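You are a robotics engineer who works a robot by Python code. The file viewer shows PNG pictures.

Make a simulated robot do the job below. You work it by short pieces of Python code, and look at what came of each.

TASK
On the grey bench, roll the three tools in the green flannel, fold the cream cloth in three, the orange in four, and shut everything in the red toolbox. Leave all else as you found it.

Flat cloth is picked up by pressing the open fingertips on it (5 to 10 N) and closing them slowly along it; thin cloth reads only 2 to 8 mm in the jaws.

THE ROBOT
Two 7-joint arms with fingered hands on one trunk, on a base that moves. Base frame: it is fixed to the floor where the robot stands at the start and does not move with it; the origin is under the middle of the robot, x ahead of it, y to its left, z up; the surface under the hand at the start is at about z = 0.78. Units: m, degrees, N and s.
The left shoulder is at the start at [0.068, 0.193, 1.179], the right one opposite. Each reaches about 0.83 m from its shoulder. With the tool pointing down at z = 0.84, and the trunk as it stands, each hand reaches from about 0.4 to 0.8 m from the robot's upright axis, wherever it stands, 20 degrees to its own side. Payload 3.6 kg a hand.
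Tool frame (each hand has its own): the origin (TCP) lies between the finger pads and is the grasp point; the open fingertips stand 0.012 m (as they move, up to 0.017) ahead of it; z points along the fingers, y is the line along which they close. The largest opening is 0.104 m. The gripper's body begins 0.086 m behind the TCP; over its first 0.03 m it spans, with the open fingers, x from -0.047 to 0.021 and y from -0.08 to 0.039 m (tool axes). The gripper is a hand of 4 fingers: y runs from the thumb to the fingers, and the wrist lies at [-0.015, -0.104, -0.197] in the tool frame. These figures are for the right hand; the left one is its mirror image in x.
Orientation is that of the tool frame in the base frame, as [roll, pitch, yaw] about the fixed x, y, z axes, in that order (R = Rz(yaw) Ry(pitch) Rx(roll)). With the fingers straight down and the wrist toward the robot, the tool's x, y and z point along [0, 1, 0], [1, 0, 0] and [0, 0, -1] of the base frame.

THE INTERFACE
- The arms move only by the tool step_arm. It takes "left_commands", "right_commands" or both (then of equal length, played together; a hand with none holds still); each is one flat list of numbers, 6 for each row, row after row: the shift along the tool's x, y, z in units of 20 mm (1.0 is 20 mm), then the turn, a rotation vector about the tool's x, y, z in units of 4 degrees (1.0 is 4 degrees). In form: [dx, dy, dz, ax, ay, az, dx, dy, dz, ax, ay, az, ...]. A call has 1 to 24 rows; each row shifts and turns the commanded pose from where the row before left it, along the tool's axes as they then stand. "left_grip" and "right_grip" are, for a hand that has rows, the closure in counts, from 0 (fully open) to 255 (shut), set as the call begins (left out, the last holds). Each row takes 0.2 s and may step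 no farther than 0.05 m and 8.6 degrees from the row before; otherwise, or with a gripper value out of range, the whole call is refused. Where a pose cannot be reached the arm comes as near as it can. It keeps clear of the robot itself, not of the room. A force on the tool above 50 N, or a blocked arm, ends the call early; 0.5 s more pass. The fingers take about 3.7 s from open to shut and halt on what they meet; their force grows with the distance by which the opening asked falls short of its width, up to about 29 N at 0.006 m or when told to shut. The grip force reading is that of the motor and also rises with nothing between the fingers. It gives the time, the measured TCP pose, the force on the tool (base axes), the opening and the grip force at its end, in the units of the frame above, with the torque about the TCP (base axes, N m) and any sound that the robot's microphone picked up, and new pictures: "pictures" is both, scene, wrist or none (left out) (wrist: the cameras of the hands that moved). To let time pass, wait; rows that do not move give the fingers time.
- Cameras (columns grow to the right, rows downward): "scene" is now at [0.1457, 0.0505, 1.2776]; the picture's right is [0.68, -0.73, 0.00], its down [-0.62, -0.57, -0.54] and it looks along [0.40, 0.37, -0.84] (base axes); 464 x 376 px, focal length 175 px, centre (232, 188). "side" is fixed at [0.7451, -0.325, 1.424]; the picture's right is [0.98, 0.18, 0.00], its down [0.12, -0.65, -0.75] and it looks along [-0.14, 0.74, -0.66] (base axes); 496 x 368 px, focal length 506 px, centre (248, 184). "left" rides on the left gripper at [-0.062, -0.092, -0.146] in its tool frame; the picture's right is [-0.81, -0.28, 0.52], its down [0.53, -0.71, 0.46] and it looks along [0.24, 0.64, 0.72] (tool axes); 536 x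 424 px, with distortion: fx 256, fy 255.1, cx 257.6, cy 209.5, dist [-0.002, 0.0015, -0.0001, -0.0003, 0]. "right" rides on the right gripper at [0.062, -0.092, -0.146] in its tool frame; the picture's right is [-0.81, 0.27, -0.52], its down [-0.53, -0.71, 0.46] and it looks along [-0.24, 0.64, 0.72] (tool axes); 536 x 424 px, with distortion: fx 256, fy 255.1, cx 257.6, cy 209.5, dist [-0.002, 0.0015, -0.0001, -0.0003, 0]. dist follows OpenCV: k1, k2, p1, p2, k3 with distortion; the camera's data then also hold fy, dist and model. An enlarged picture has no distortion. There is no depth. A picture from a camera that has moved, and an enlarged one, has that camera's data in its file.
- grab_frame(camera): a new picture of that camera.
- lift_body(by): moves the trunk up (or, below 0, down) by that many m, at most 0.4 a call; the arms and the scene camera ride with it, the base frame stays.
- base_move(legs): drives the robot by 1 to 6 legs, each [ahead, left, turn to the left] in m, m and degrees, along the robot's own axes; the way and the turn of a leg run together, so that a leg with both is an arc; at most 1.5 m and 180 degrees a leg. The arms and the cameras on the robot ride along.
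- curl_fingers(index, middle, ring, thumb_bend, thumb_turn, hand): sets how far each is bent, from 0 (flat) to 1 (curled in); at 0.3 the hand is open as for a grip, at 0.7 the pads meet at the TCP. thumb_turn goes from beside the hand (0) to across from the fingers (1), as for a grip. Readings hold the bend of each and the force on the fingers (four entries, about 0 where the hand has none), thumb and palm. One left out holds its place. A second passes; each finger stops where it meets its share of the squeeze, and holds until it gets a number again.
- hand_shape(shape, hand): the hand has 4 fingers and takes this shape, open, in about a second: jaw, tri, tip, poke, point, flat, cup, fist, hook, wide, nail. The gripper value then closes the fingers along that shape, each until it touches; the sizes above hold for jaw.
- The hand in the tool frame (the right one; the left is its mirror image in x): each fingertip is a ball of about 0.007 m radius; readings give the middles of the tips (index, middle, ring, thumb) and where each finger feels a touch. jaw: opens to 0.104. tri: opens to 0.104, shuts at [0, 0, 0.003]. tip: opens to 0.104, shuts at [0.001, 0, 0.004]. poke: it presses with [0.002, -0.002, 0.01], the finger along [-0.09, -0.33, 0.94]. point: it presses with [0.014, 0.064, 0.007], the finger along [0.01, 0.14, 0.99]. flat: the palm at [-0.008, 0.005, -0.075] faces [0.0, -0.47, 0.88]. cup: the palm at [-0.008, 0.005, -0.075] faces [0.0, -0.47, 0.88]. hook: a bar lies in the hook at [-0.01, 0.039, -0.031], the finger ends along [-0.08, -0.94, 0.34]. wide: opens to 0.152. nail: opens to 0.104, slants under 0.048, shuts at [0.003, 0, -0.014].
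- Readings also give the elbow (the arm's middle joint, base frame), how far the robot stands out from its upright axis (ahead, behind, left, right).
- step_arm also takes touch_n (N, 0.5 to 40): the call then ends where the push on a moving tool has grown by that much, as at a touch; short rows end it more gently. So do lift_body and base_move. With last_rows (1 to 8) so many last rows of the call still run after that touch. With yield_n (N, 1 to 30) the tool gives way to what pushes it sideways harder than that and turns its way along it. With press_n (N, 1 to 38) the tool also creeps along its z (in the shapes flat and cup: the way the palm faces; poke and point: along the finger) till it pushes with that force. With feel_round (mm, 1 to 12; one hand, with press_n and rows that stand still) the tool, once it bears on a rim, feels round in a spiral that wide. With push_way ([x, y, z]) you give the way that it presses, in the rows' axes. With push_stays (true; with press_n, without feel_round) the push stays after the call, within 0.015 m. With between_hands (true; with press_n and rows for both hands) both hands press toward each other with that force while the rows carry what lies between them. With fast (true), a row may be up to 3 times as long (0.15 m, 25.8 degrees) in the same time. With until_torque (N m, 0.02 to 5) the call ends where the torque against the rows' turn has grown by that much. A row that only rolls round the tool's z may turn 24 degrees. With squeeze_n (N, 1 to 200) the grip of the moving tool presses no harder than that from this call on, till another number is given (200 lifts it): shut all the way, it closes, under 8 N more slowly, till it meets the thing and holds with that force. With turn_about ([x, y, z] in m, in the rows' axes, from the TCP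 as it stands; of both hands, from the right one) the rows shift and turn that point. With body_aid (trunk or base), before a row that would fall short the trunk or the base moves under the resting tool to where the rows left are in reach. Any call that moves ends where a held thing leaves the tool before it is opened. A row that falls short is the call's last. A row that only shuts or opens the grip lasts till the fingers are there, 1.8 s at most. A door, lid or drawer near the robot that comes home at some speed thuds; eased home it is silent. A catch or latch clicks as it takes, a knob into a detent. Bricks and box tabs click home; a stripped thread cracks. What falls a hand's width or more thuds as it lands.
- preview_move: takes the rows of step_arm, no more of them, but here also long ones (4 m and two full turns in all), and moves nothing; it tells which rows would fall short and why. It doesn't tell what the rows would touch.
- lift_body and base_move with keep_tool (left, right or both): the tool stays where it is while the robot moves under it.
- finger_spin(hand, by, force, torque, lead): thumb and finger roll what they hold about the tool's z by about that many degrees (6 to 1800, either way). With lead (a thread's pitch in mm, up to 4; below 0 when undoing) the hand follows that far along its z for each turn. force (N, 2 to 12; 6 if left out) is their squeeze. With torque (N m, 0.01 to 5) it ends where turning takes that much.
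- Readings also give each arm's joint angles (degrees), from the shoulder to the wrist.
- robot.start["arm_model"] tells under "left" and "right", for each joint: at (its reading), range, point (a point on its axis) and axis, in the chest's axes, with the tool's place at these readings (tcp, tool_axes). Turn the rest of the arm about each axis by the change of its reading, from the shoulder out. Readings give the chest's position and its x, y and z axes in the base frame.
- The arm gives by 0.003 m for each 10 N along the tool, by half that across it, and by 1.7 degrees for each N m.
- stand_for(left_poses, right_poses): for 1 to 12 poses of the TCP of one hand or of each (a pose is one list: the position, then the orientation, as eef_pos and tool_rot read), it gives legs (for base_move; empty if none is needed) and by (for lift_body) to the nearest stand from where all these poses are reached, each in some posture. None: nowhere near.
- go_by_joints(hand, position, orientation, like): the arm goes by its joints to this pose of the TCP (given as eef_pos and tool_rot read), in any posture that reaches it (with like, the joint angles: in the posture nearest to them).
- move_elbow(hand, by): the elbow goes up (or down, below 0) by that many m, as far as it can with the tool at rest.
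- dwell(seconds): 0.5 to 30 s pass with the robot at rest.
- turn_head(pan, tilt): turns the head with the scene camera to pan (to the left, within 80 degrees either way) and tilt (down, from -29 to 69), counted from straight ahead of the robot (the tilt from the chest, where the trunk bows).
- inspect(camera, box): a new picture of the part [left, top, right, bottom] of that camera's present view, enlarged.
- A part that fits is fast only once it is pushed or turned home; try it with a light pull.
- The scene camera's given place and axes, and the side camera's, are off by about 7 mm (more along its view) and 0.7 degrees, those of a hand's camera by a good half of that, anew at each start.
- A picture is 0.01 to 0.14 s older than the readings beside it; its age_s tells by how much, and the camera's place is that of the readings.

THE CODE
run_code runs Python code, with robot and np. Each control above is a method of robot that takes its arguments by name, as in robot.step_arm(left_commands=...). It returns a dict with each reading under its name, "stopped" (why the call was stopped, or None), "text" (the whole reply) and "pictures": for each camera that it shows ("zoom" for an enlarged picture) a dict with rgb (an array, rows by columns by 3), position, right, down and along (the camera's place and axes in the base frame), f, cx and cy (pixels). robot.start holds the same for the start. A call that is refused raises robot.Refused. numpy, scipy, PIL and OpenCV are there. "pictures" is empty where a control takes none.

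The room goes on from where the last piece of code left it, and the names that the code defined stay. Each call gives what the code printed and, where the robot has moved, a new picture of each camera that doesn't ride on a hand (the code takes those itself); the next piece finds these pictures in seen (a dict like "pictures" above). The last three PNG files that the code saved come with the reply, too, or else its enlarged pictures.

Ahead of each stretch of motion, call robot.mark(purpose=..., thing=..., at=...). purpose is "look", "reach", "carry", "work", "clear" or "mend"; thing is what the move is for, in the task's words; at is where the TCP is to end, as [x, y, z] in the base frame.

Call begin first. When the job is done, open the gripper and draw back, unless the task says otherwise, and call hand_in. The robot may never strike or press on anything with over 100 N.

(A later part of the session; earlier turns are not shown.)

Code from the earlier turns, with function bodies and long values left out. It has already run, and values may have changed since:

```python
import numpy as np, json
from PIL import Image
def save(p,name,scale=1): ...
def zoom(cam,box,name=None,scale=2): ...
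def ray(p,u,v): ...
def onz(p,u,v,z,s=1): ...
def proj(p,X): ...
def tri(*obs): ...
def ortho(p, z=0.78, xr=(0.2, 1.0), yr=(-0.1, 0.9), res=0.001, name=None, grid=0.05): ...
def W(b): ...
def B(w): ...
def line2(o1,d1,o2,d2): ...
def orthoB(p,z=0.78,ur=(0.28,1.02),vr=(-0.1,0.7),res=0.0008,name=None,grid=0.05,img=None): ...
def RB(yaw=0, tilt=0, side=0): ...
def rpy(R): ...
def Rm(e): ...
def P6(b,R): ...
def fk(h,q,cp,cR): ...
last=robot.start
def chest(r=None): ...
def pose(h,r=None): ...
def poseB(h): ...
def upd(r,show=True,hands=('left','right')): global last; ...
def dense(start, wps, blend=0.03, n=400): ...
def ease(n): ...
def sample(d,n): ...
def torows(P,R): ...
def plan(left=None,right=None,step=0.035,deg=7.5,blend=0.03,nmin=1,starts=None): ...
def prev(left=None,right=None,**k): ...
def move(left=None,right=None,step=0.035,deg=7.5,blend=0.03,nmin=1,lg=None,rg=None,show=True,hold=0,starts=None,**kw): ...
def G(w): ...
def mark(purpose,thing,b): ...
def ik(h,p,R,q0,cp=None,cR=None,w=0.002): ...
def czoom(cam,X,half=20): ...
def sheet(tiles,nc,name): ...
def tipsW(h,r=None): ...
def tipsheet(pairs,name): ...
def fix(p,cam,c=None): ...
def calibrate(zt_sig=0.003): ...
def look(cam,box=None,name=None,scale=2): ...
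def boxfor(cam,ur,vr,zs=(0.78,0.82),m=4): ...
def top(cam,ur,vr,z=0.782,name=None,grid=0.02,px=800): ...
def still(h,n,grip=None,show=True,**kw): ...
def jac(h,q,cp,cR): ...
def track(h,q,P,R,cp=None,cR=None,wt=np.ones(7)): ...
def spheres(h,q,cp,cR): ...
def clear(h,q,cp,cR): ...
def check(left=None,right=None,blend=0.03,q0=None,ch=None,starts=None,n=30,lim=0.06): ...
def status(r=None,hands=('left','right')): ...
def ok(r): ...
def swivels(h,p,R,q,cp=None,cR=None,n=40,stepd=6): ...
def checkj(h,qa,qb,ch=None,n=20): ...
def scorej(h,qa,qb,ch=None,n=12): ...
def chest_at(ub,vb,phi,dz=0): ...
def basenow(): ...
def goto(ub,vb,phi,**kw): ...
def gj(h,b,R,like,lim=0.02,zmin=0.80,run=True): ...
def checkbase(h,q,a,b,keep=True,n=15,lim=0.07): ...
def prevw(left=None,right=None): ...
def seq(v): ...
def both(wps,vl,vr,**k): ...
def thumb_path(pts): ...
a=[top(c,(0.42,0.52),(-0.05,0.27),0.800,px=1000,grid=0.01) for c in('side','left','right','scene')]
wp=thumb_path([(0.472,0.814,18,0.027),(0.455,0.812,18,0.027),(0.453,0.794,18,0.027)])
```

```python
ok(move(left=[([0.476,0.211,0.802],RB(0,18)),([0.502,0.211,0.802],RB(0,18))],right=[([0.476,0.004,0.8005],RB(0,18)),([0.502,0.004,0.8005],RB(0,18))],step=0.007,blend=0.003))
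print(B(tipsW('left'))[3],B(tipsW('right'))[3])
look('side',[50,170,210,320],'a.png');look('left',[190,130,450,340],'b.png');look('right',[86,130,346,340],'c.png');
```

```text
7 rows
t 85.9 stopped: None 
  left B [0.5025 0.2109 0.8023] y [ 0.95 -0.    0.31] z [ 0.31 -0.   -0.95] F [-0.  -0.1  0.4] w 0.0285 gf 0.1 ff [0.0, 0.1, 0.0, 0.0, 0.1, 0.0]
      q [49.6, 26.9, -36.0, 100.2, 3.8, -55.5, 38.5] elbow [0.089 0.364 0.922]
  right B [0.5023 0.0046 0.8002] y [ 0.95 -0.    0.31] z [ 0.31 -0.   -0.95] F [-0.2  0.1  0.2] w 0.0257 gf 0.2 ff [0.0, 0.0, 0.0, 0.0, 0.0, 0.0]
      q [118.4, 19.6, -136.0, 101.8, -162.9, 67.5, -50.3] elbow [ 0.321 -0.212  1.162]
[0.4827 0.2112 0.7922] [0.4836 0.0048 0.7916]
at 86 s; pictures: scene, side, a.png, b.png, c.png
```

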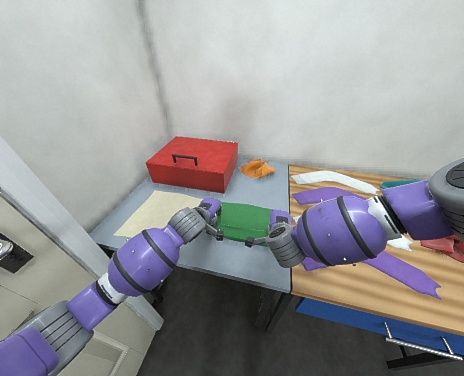

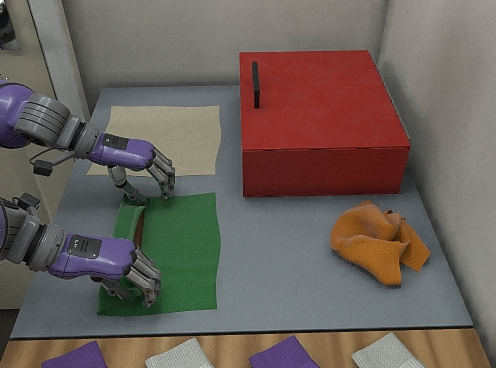

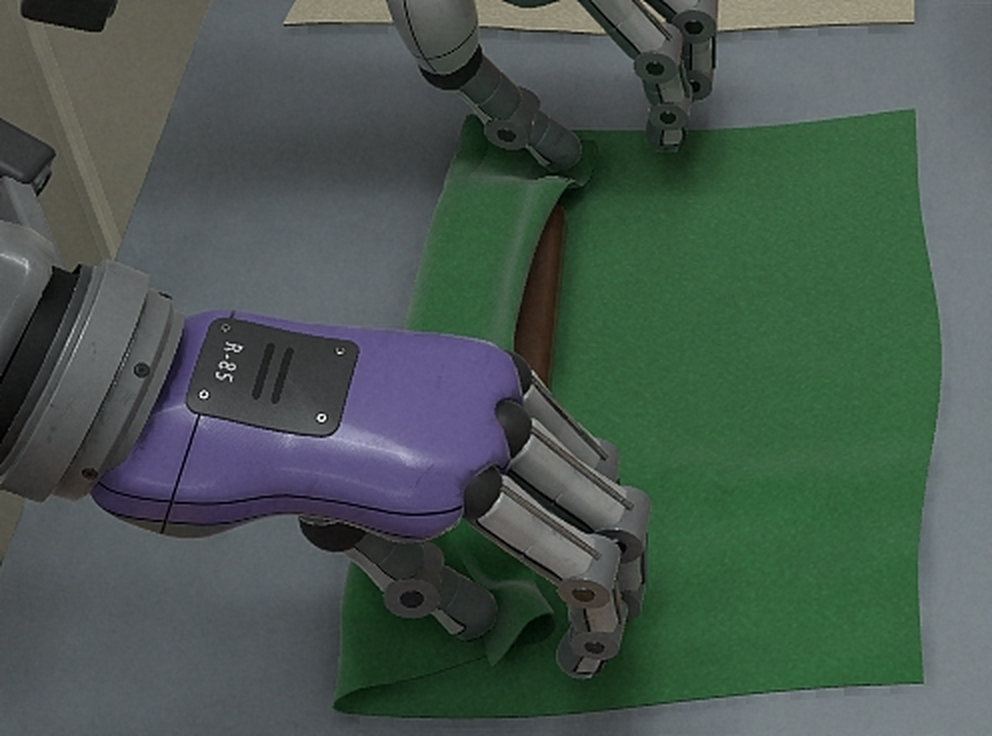

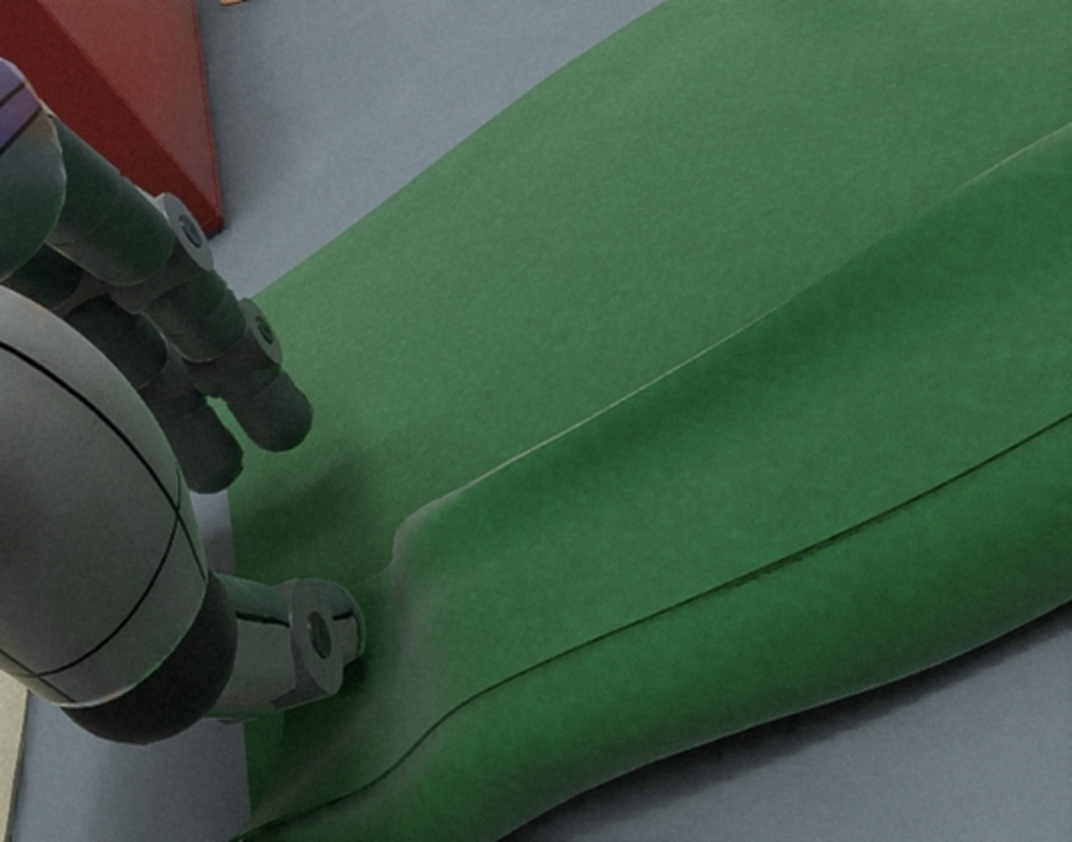

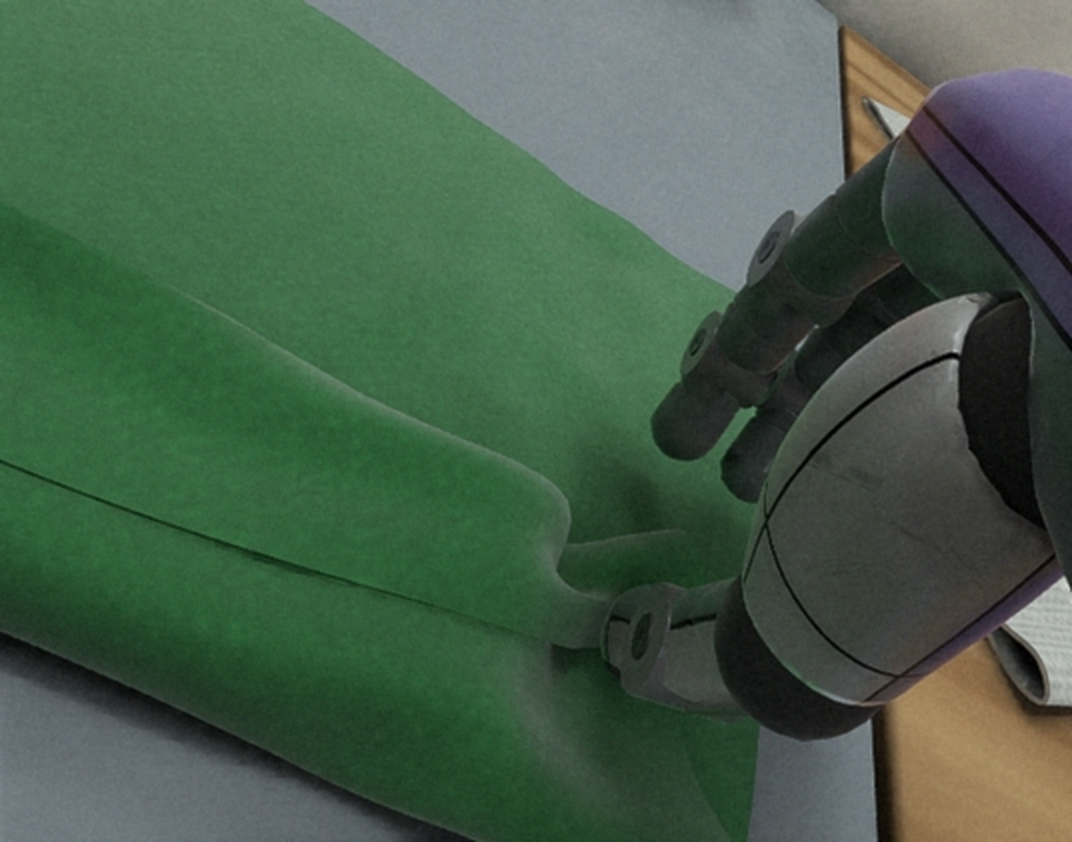

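```python
pL=look('left',[190,130,450,340]); print(B(onz(pL,385,775,0.79,2)),B(onz(pL,330,805,0.79,2)))
mark('mend','green flannel',[0.53,0.211,0.80])
ok(move(left=[([0.497,0.211,0.815],RB(0,18)),([0.478,0.212,0.814],RB(0,18)),([0.475,0.213,0.8005],RB(0,18))],step=0.01,blend=0.005))
ok(move(left=[([0.479,0.213,0.8003],RB(0,18)),([0.52,0.213,0.8003],RB(0,18))],right=[([0.518,0.004,0.8003],RB(0,18))],step=0.008,blend=0.003))
print(B(tipsW('left'))[3],B(tipsW('right'))[3])
look('side',[50,170,210,320],'a.png');look('left',[190,130,450,340],'b.png');look('right',[86,130,346,340],'c.png');
```

```text
[0.4552 0.206  0.79  ] [0.4548 0.2156 0.79  ]
7 rows
t 87.7 stopped: None 
  left B [0.4748 0.2127 0.8006] y [ 0.95 -0.    0.31] z [ 0.31 -0.   -0.95] F [-0.2 -0.2  0.8] w 0.0285 gf 0.1 ff [0.0, 0.0, 0.0, 0.0, 0.0, 0.0]
      q [45.0, 29.1, -35.0, 106.2, 2.2, -56.8, 39.7] elbow [0.067 0.372 0.917]
8 rows
t 89.7 stopped: None 
  left B [0.5204 0.2132 0.8001] y [0.95 0.   0.31] z [ 0.31  0.01 -0.95] F [-0.6 -0.4  0.6] w 0.0281 gf 0.0 ff [0.1, 0.0, 0.0, 0.0, 0.1, 0.1]
      q [51.9, 24.9, -35.9, 95.6, 3.9, -54.4, 37.1] elbow [0.103 0.355 0.924]
  right B [0.5179 0.0037 0.8004] y [0.95 0.   0.31] z [ 0.31  0.   -0.95] F [0.1 0.3 0.1] w 0.0257 gf 0.1 ff [0.1, 0.0, 0.1, 0.0, 0.1, 0.1]
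      q [116.5, 21.0, -133.0, 98.5, -163.2, 65.3, -54.2] elbow [ 0.319 -0.219  1.154]
[0.5013 0.2132 0.7903] [0.4993 0.0039 0.7918]
at 90 s; pictures: scene, side, a.png, b.png, c.png
```

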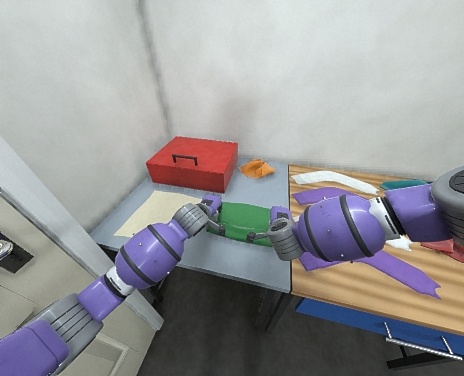

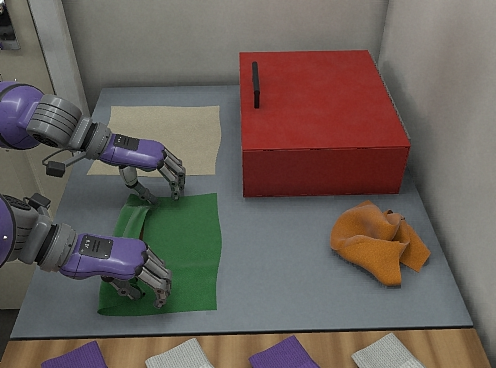

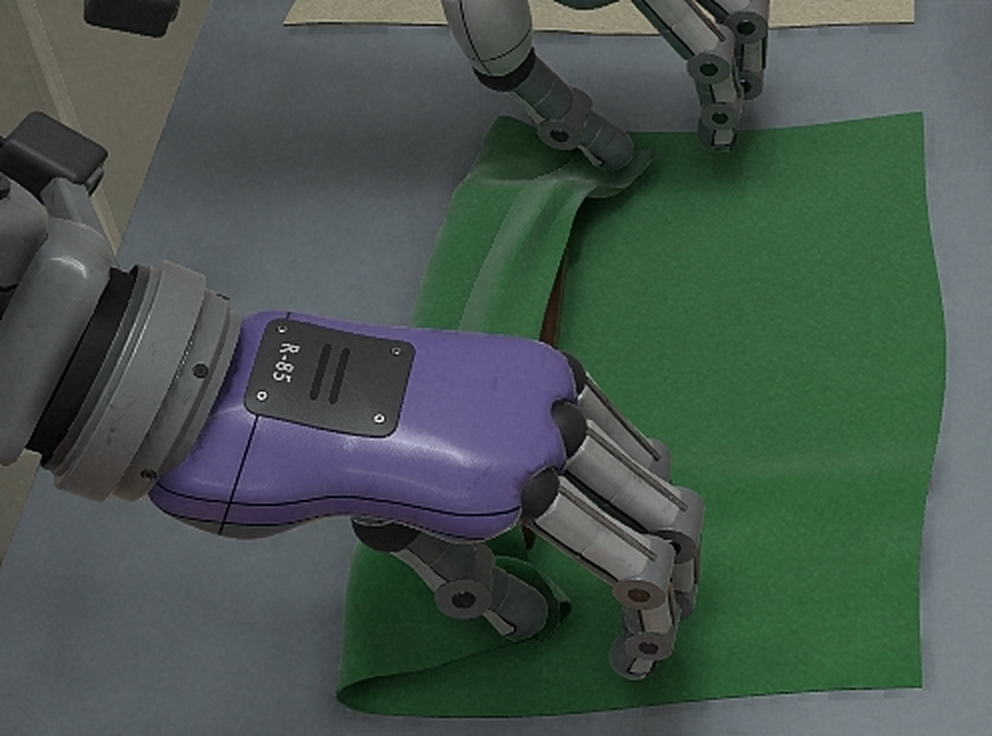

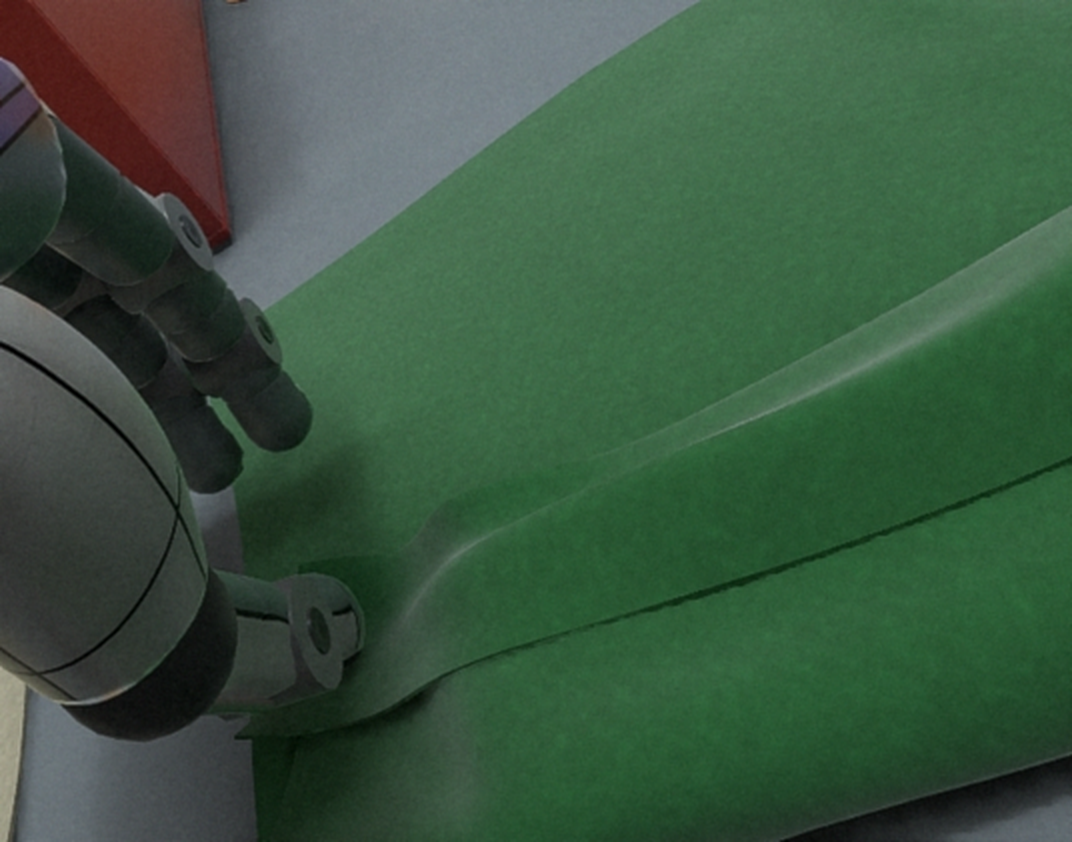

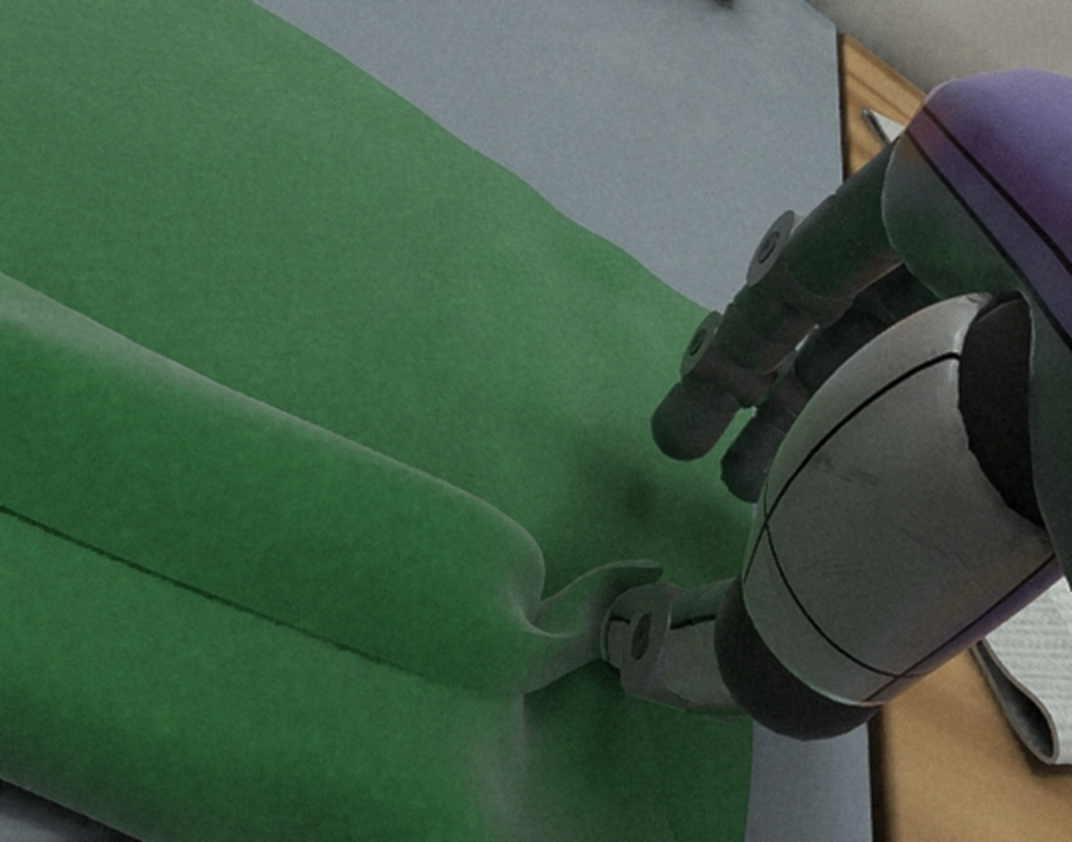

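```python
ok(move(left=[([0.524,0.213,0.7995],RB(0,18)),([0.56,0.213,0.7995],RB(0,18))],right=[([0.522,0.005,0.7998],RB(0,18)),([0.552,0.007,0.7998],RB(0,18))],step=0.008,blend=0.003))
print(B(tipsW('left'))[3],B(tipsW('right'))[3])
look('side',[70,170,230,320],'a.png');look('left',[190,130,536,400],'b.png');look('right',[0,130,346,400],'c.png');
```

```text
7 rows
t 91.5 stopped: None 
  left B [0.5598 0.2128 0.8004] y [ 0.95 -0.    0.31] z [ 0.31 -0.   -0.95] F [-0.6 -0.8  2.3] w 0.025 gf 0.1 ff [0.0, 0.0, 0.1, 0.0, 0.0, 0.1]
      q [58.6, 22.2, -37.7, 85.3, 7.1, -50.2, 35.2] elbow [0.134 0.344 0.937]
  right B [0.5516 0.0079 0.8001] y [0.95 0.   0.31] z [ 0.31  0.   -0.95] F [-0.2  0.2 -0.1] w 0.0257 gf 0.0 ff [0.1, 0.0, 0.0, 0.0, 0.0, 0.0]
      q [116.0, 19.1, -132.1, 90.4, -160.9, 59.4, -57.1] elbow [ 0.321 -0.209  1.151]
[0.5418 0.2121 0.7911] [0.533  0.008  0.7915]
at 92 s; pictures: scene, side, a.png, b.png, c.png
```

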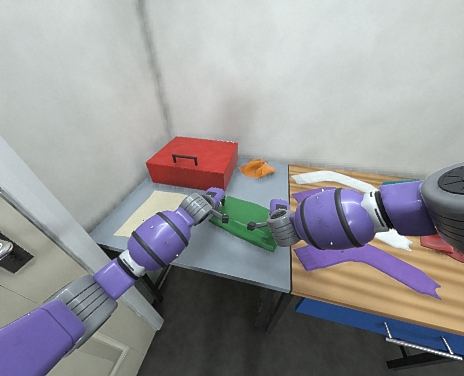

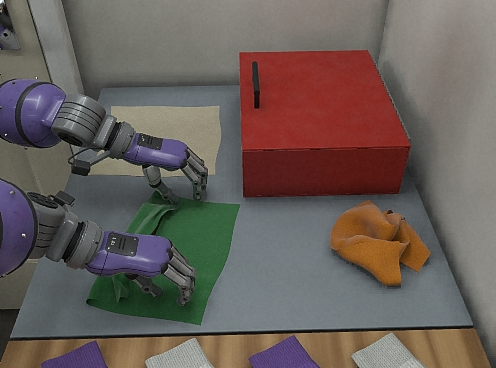

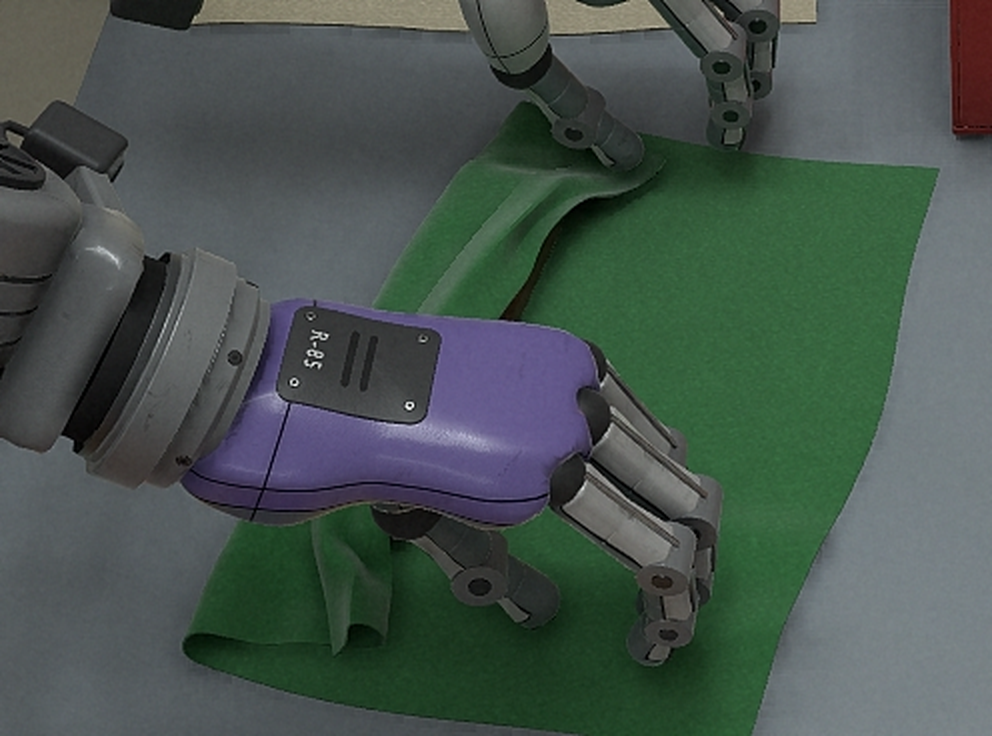

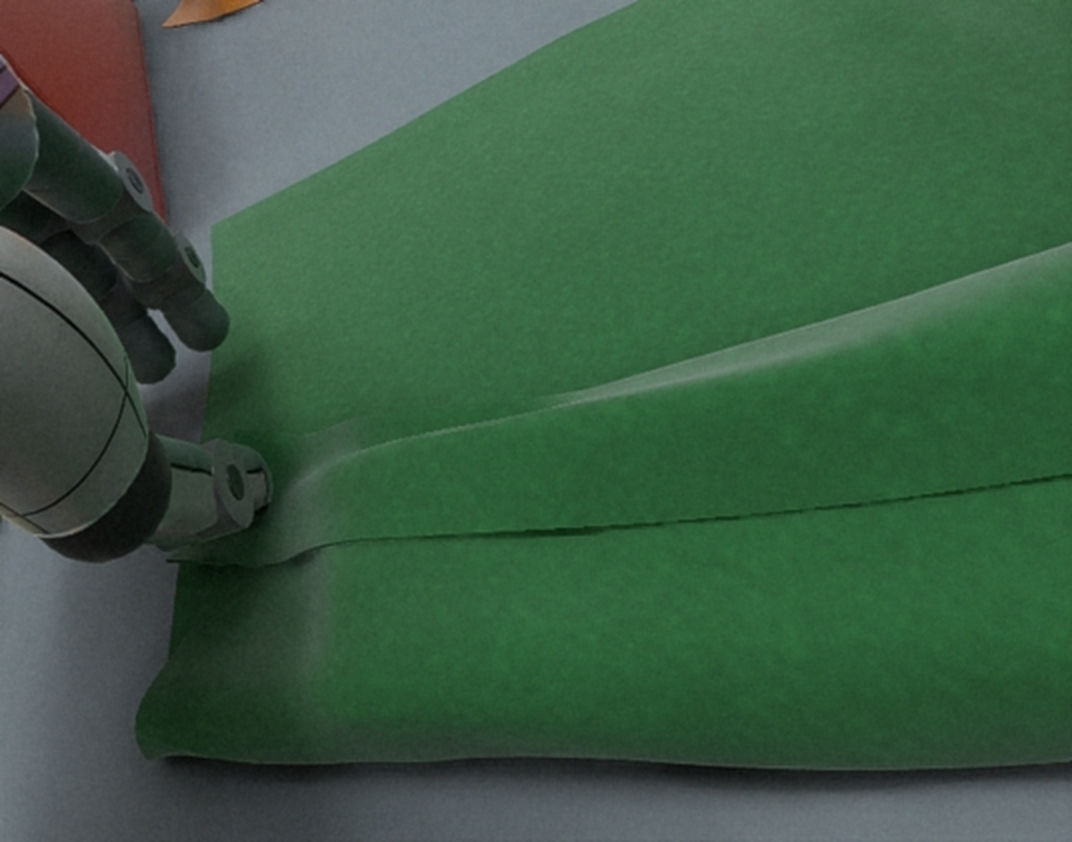

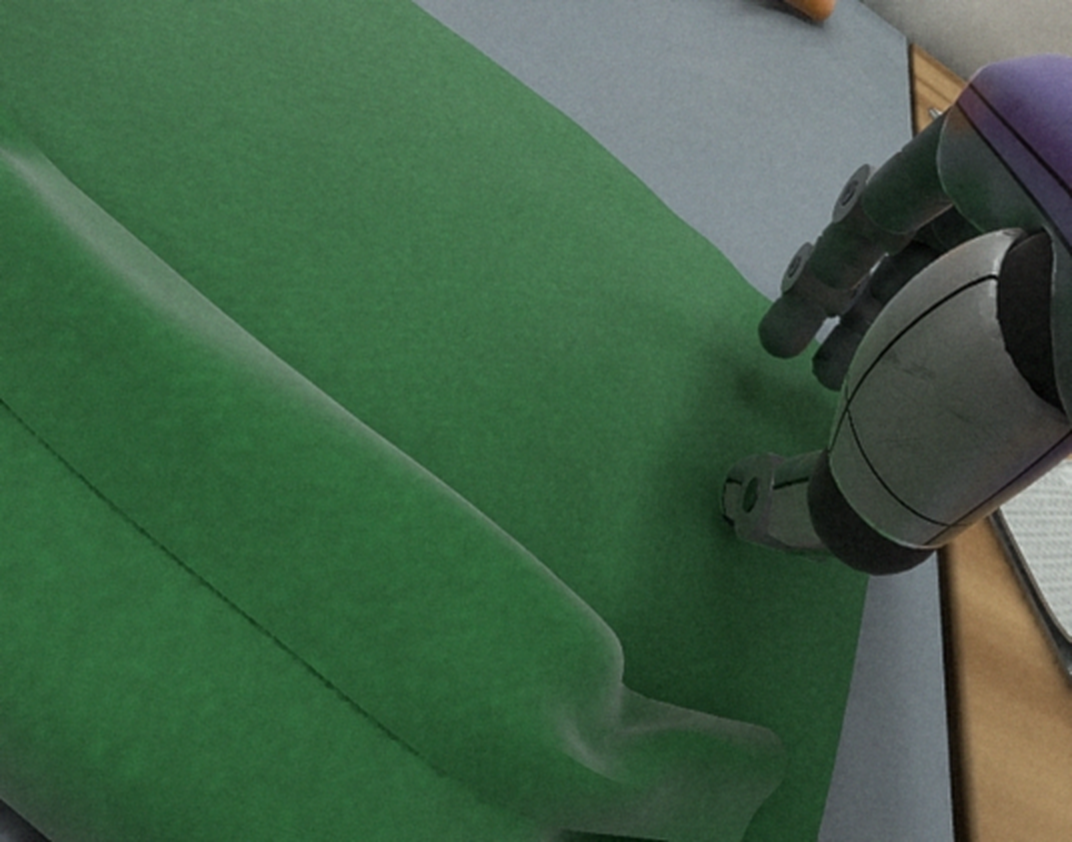

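```python
a=[top(c,(0.42,0.58),(-0.06,0.26),0.806,px=1000,grid=0.01) for c in('side','left','scene')]
Image.fromarray(np.vstack(a)).save('a.png')
look('scene',[195,195,295,265],'b.png');look('side',[80,255,160,315],'c.png');
```

```text
at 92 s; pictures: a.png, b.png, c.png
```

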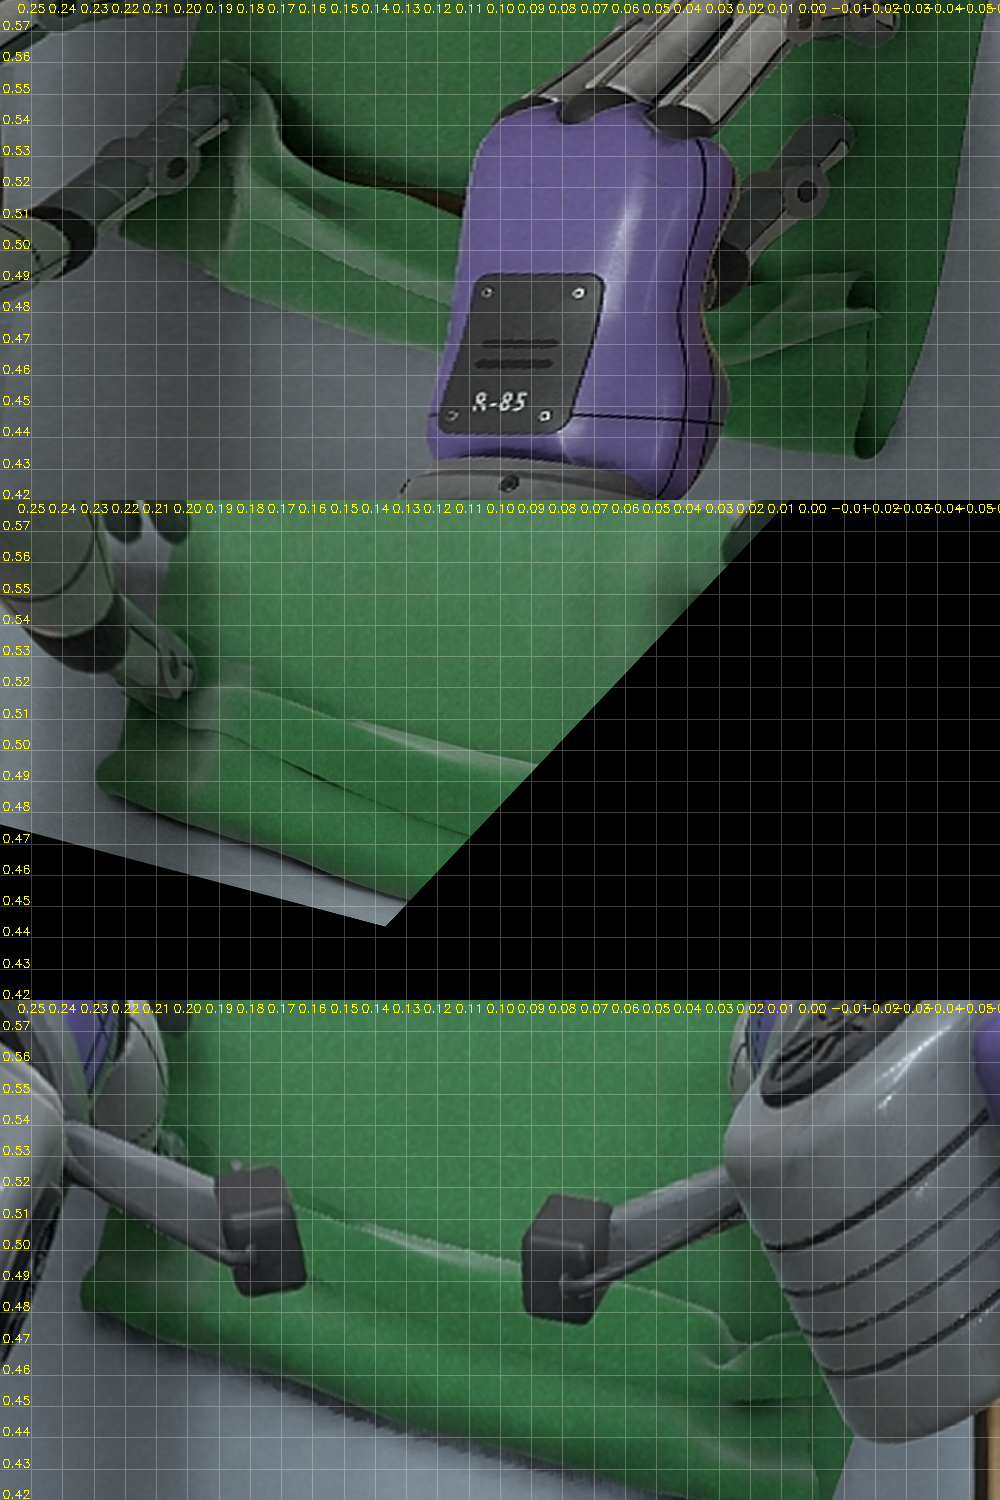

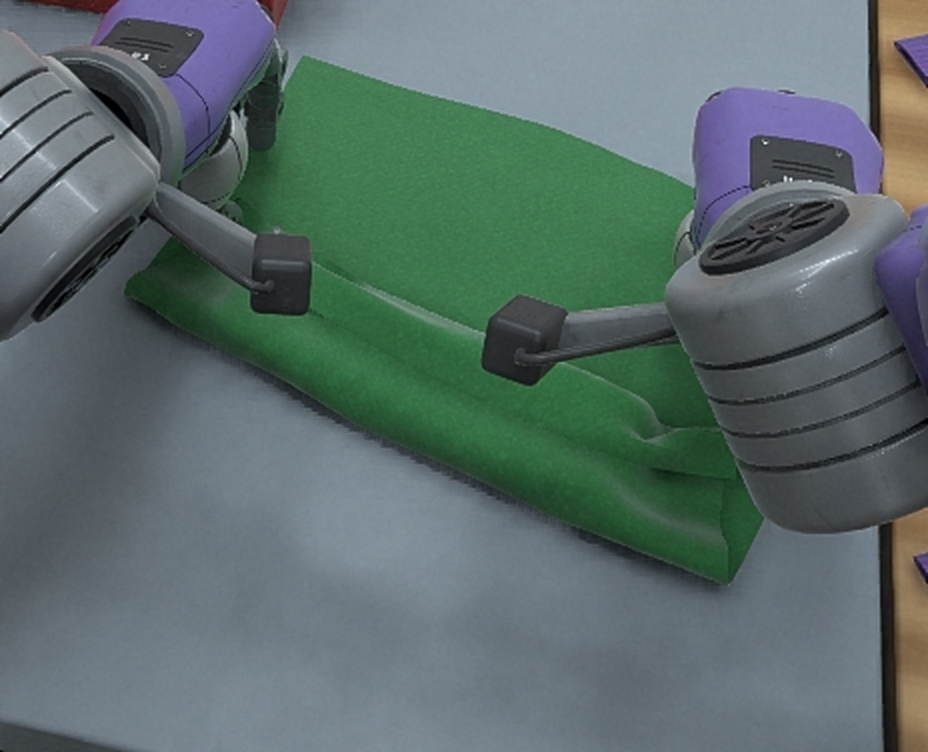

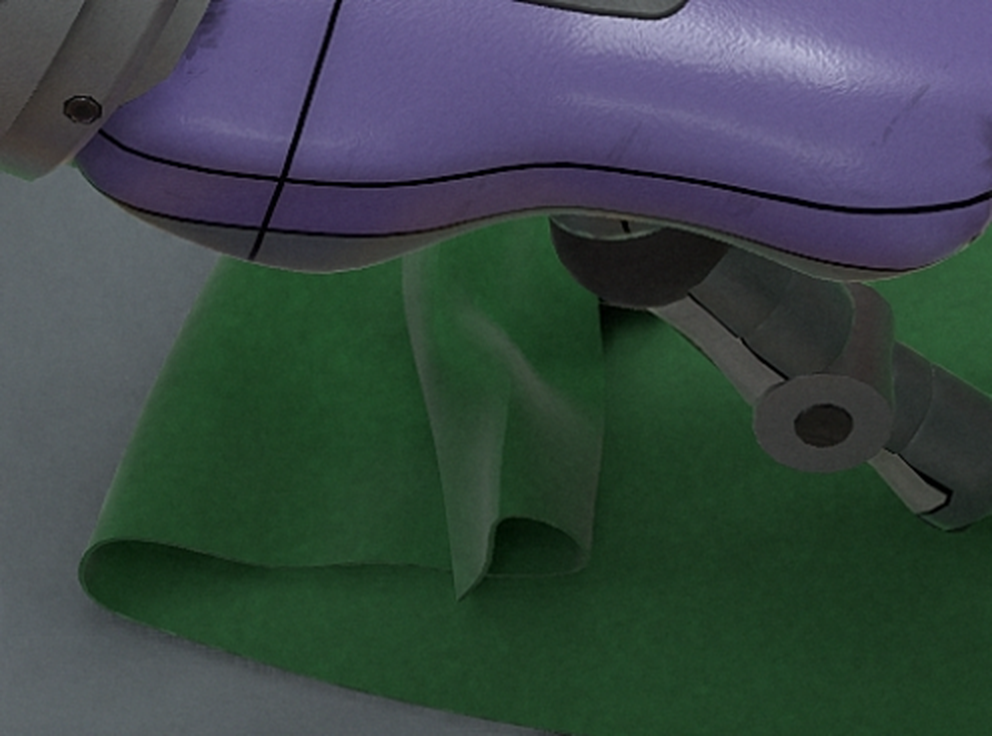

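```python
def tipto(h,pt,R,i=3):
    off=B(R@np.array(last[h+'_fingertips'][i])); return (np.array(pt)-off,R)
RL=RB(-16,18,-14); RR=RB(-16,18,14)
L=[tipto('left',[0.535,0.205,0.825],RB(-4,18,-3)),tipto('left',[0.485,0.16,0.832],RL),tipto('left',[0.479,0.153,0.821],RL)]
Rr=[tipto('right',[0.525,0.012,0.825],RB(-4,18,3)),tipto('right',[0.458,0.057,0.834],RR),tipto('right',[0.451,0.063,0.821],RR)]
check(left=L,right=Rr); prevw(L,Rr)
```

```text
left end q [ 57.  32. -41.  98.  39. -43.  21.] elbow [0.11  0.391 0.95 ] margins [110.  45. 106.  46. 125.  64. 137.] {'lever': (0.036, 'upper', 26)}
right end q [ 113.   17. -125.  107. -161.   83.  -39.] elbow [ 0.321 -0.197  1.14 ] margins [ 51.  40.  15.  37.   3.  32. 115.] {}
['every row is in reach']
at 92 s; pictures: scene, side
```

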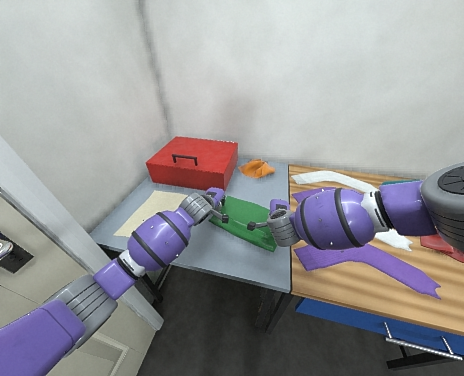

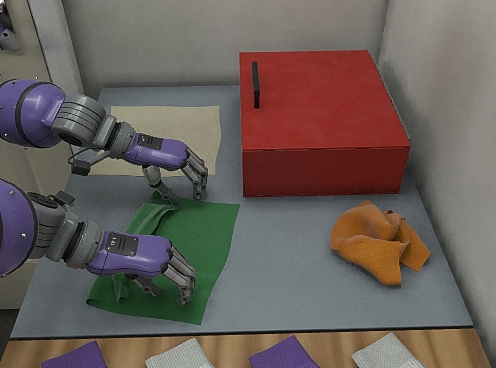

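```python
RL=RB(-16,18,-17); RR=RB(-16,18,17)
L=[tipto('left',[0.537,0.208,0.825],RB(-4,18,-4)),tipto('left',[0.485,0.16,0.834],RL),tipto('left',[0.479,0.153,0.821],RL)]
Rr=[tipto('right',[0.527,0.010,0.825],RB(-4,18,4)),tipto('right',[0.458,0.057,0.834],RR),tipto('right',[0.451,0.063,0.821],RR)]
mark('mend','green flannel',L[-1][0])
ok(move(left=L,right=Rr,step=0.02,blend=0.012))
print(B(tipsW('left'))[3],B(tipsW('right'))[3])
look('side',[70,190,200,320],'a.png');look('left',[190,130,536,400],'b.png');look('right',[0,130,346,400],'c.png');
```

```text
10 rows
t 94.0 stopped: None 
  left B [0.4973 0.1496 0.8292] y [ 0.91 -0.26  0.31] z [ 0.2  -0.36 -0.91] F [0.1 0.3 0.2] w 0.0277 gf 0.1 ff [0.0, 0.0, 0.0, 0.1, 0.1, 0.0]
      q [57.0, 32.9, -40.2, 96.0, 44.5, -41.3, 17.9] elbow [0.111 0.394 0.951]
  right B [0.469  0.0566 0.8291] y [ 0.91 -0.26  0.31] z [ 0.37  0.2  -0.91] F [0.3 0.1 0.2] w 0.0257 gf 0.1 ff [0.0, 0.1, 0.0, 0.1, 0.1, 0.1]
      q [113.1, 18.9, -125.7, 108.2, -164.4, 81.3, -36.9] elbow [ 0.319 -0.206  1.137]
[0.4788 0.1538 0.8199] [0.4513 0.0626 0.8206]
at 94 s; pictures: scene, side, a.png, b.png, c.png
```

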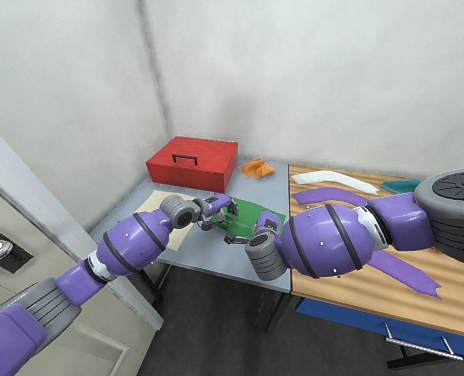

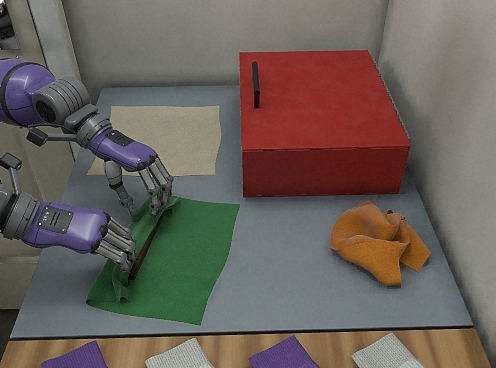

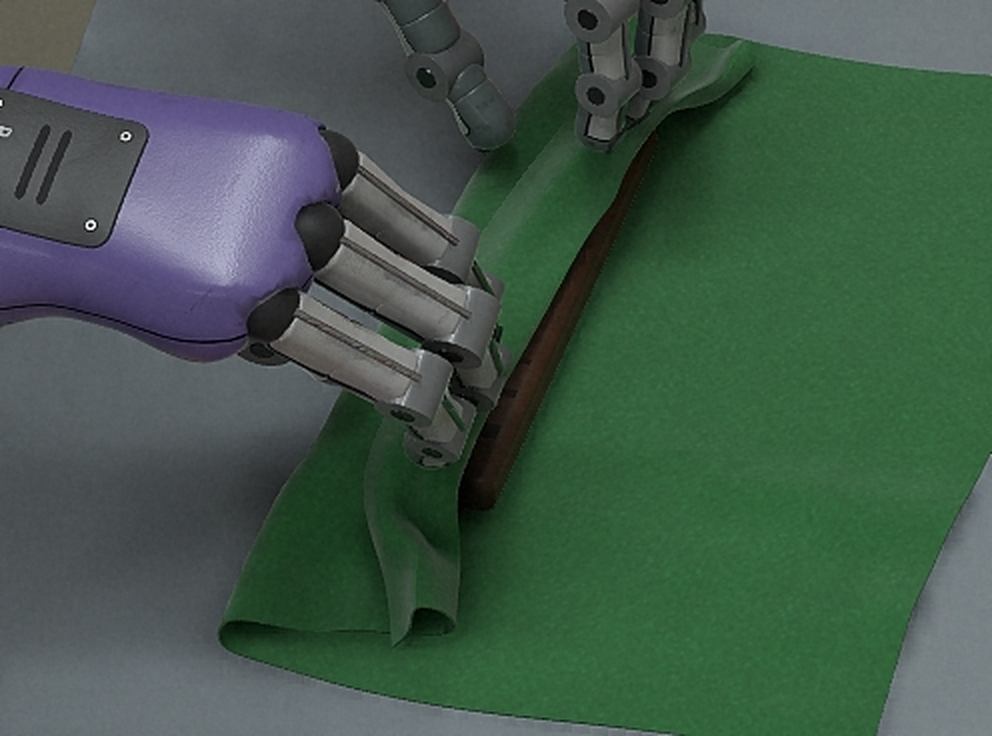

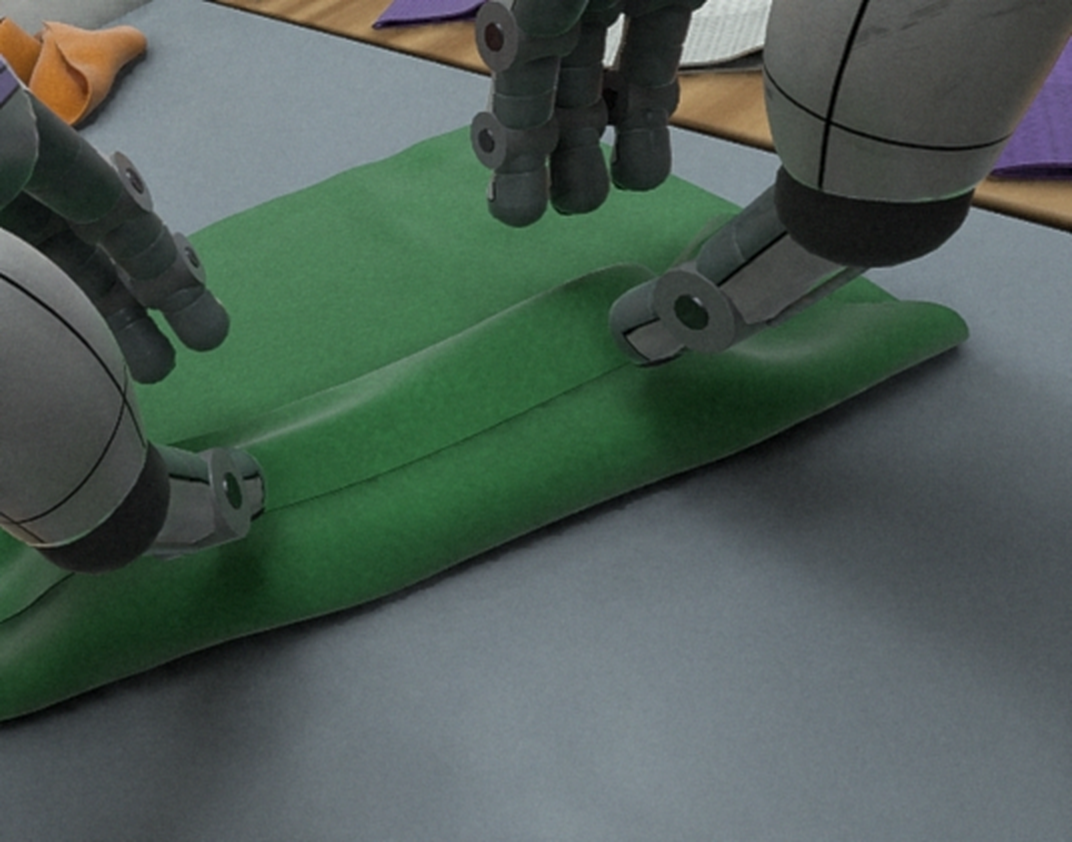

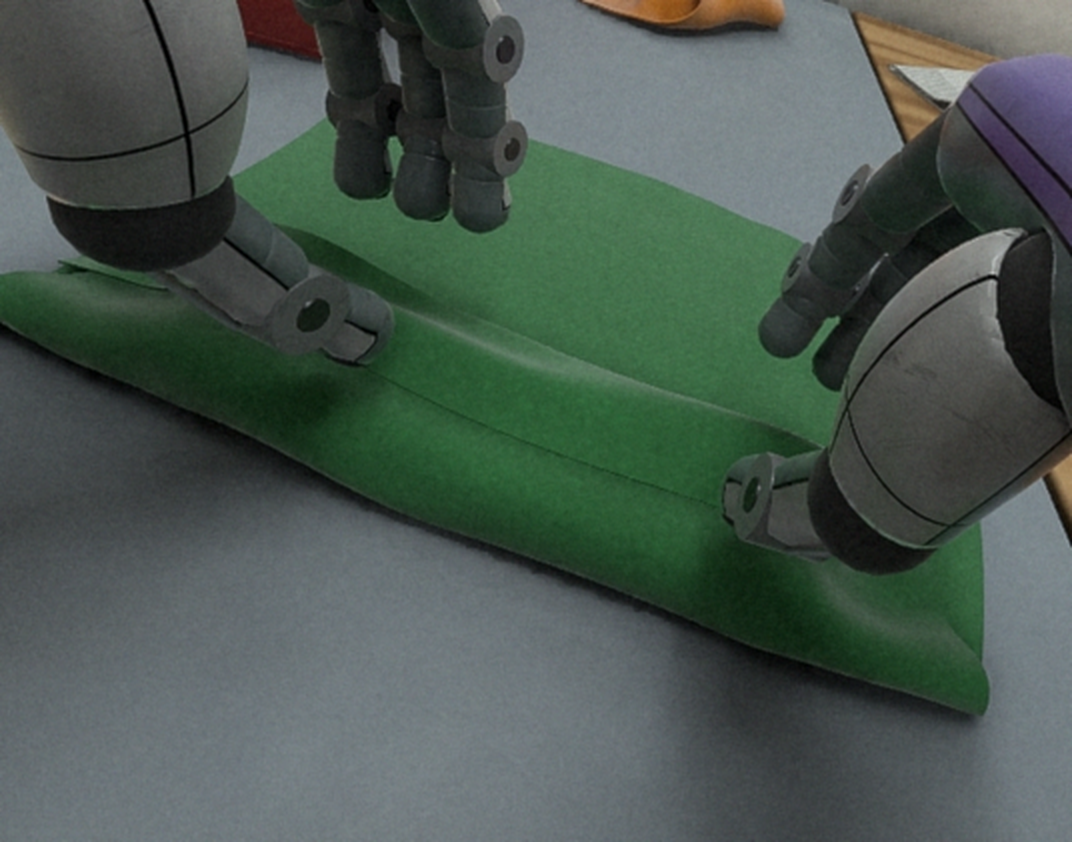

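```python
pS=look('side',[70,190,200,320]); pL=look('left',[190,130,536,400]); pR=look('right',[0,130,346,400])
def curve(p,pts,z,s=2): return np.array([B(onz(p,u,v,z,s)) for u,v in pts])
for z in (0.798,0.802,0.806,0.81):
    cs=curve(pS,[(580,128),(530,172),(480,225)],z); cl=curve(pL,[(270,510),(400,465),(520,412),(620,368)],z); cr=curve(pR,[(380,377),(520,437),(720,503)],z)
    f=lambda c,v: np.interp(v,c[::-1,1],c[::-1,0])
    print(z,[ (v,round(f(cs,v),4),round(f(cl,v),4),round(f(cr,v),4)) for v in (0.15,0.14)], cs[:,1].round(3), 'right part',round(f(cl,0.07),4),round(f(cr,0.07),4))
print(curve(pS,[(490,505),(655,145)],0.783))
```

```text
0.798 [(0.15, np.float64(0.4851), np.float64(0.4858), np.float64(0.4846)), (0.14, np.float64(0.4797), np.float64(0.4831), np.float64(0.4814))] [0.174 0.155 0.133] right part 0.4639 0.4642
0.802 [(0.15, np.float64(0.4884), np.float64(0.4826), np.float64(0.4809)), (0.14, np.float64(0.483), np.float64(0.4796), np.float64(0.478))] [0.17  0.151 0.129] right part 0.4606 0.4608
0.806 [(0.15, np.float64(0.4921), np.float64(0.4793), np.float64(0.4772)), (0.14, np.float64(0.4863), np.float64(0.4762), np.float64(0.4746))] [0.166 0.147 0.125] right part 0.4573 0.4574
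0.81 [(0.15, np.float64(0.496), np.float64(0.4761), np.float64(0.4735)), (0.14, np.float64(0.4896), np.float64(0.4727), np.float64(0.4712))] [0.161 0.143 0.121] right part 0.454 0.4539
[[0.4906 0.04   0.783 ]
 [0.5213 0.1809 0.783 ]]
at 94 s; pictures: 345_zoom.png, 346_zoom.png, 347_zoom.png
```

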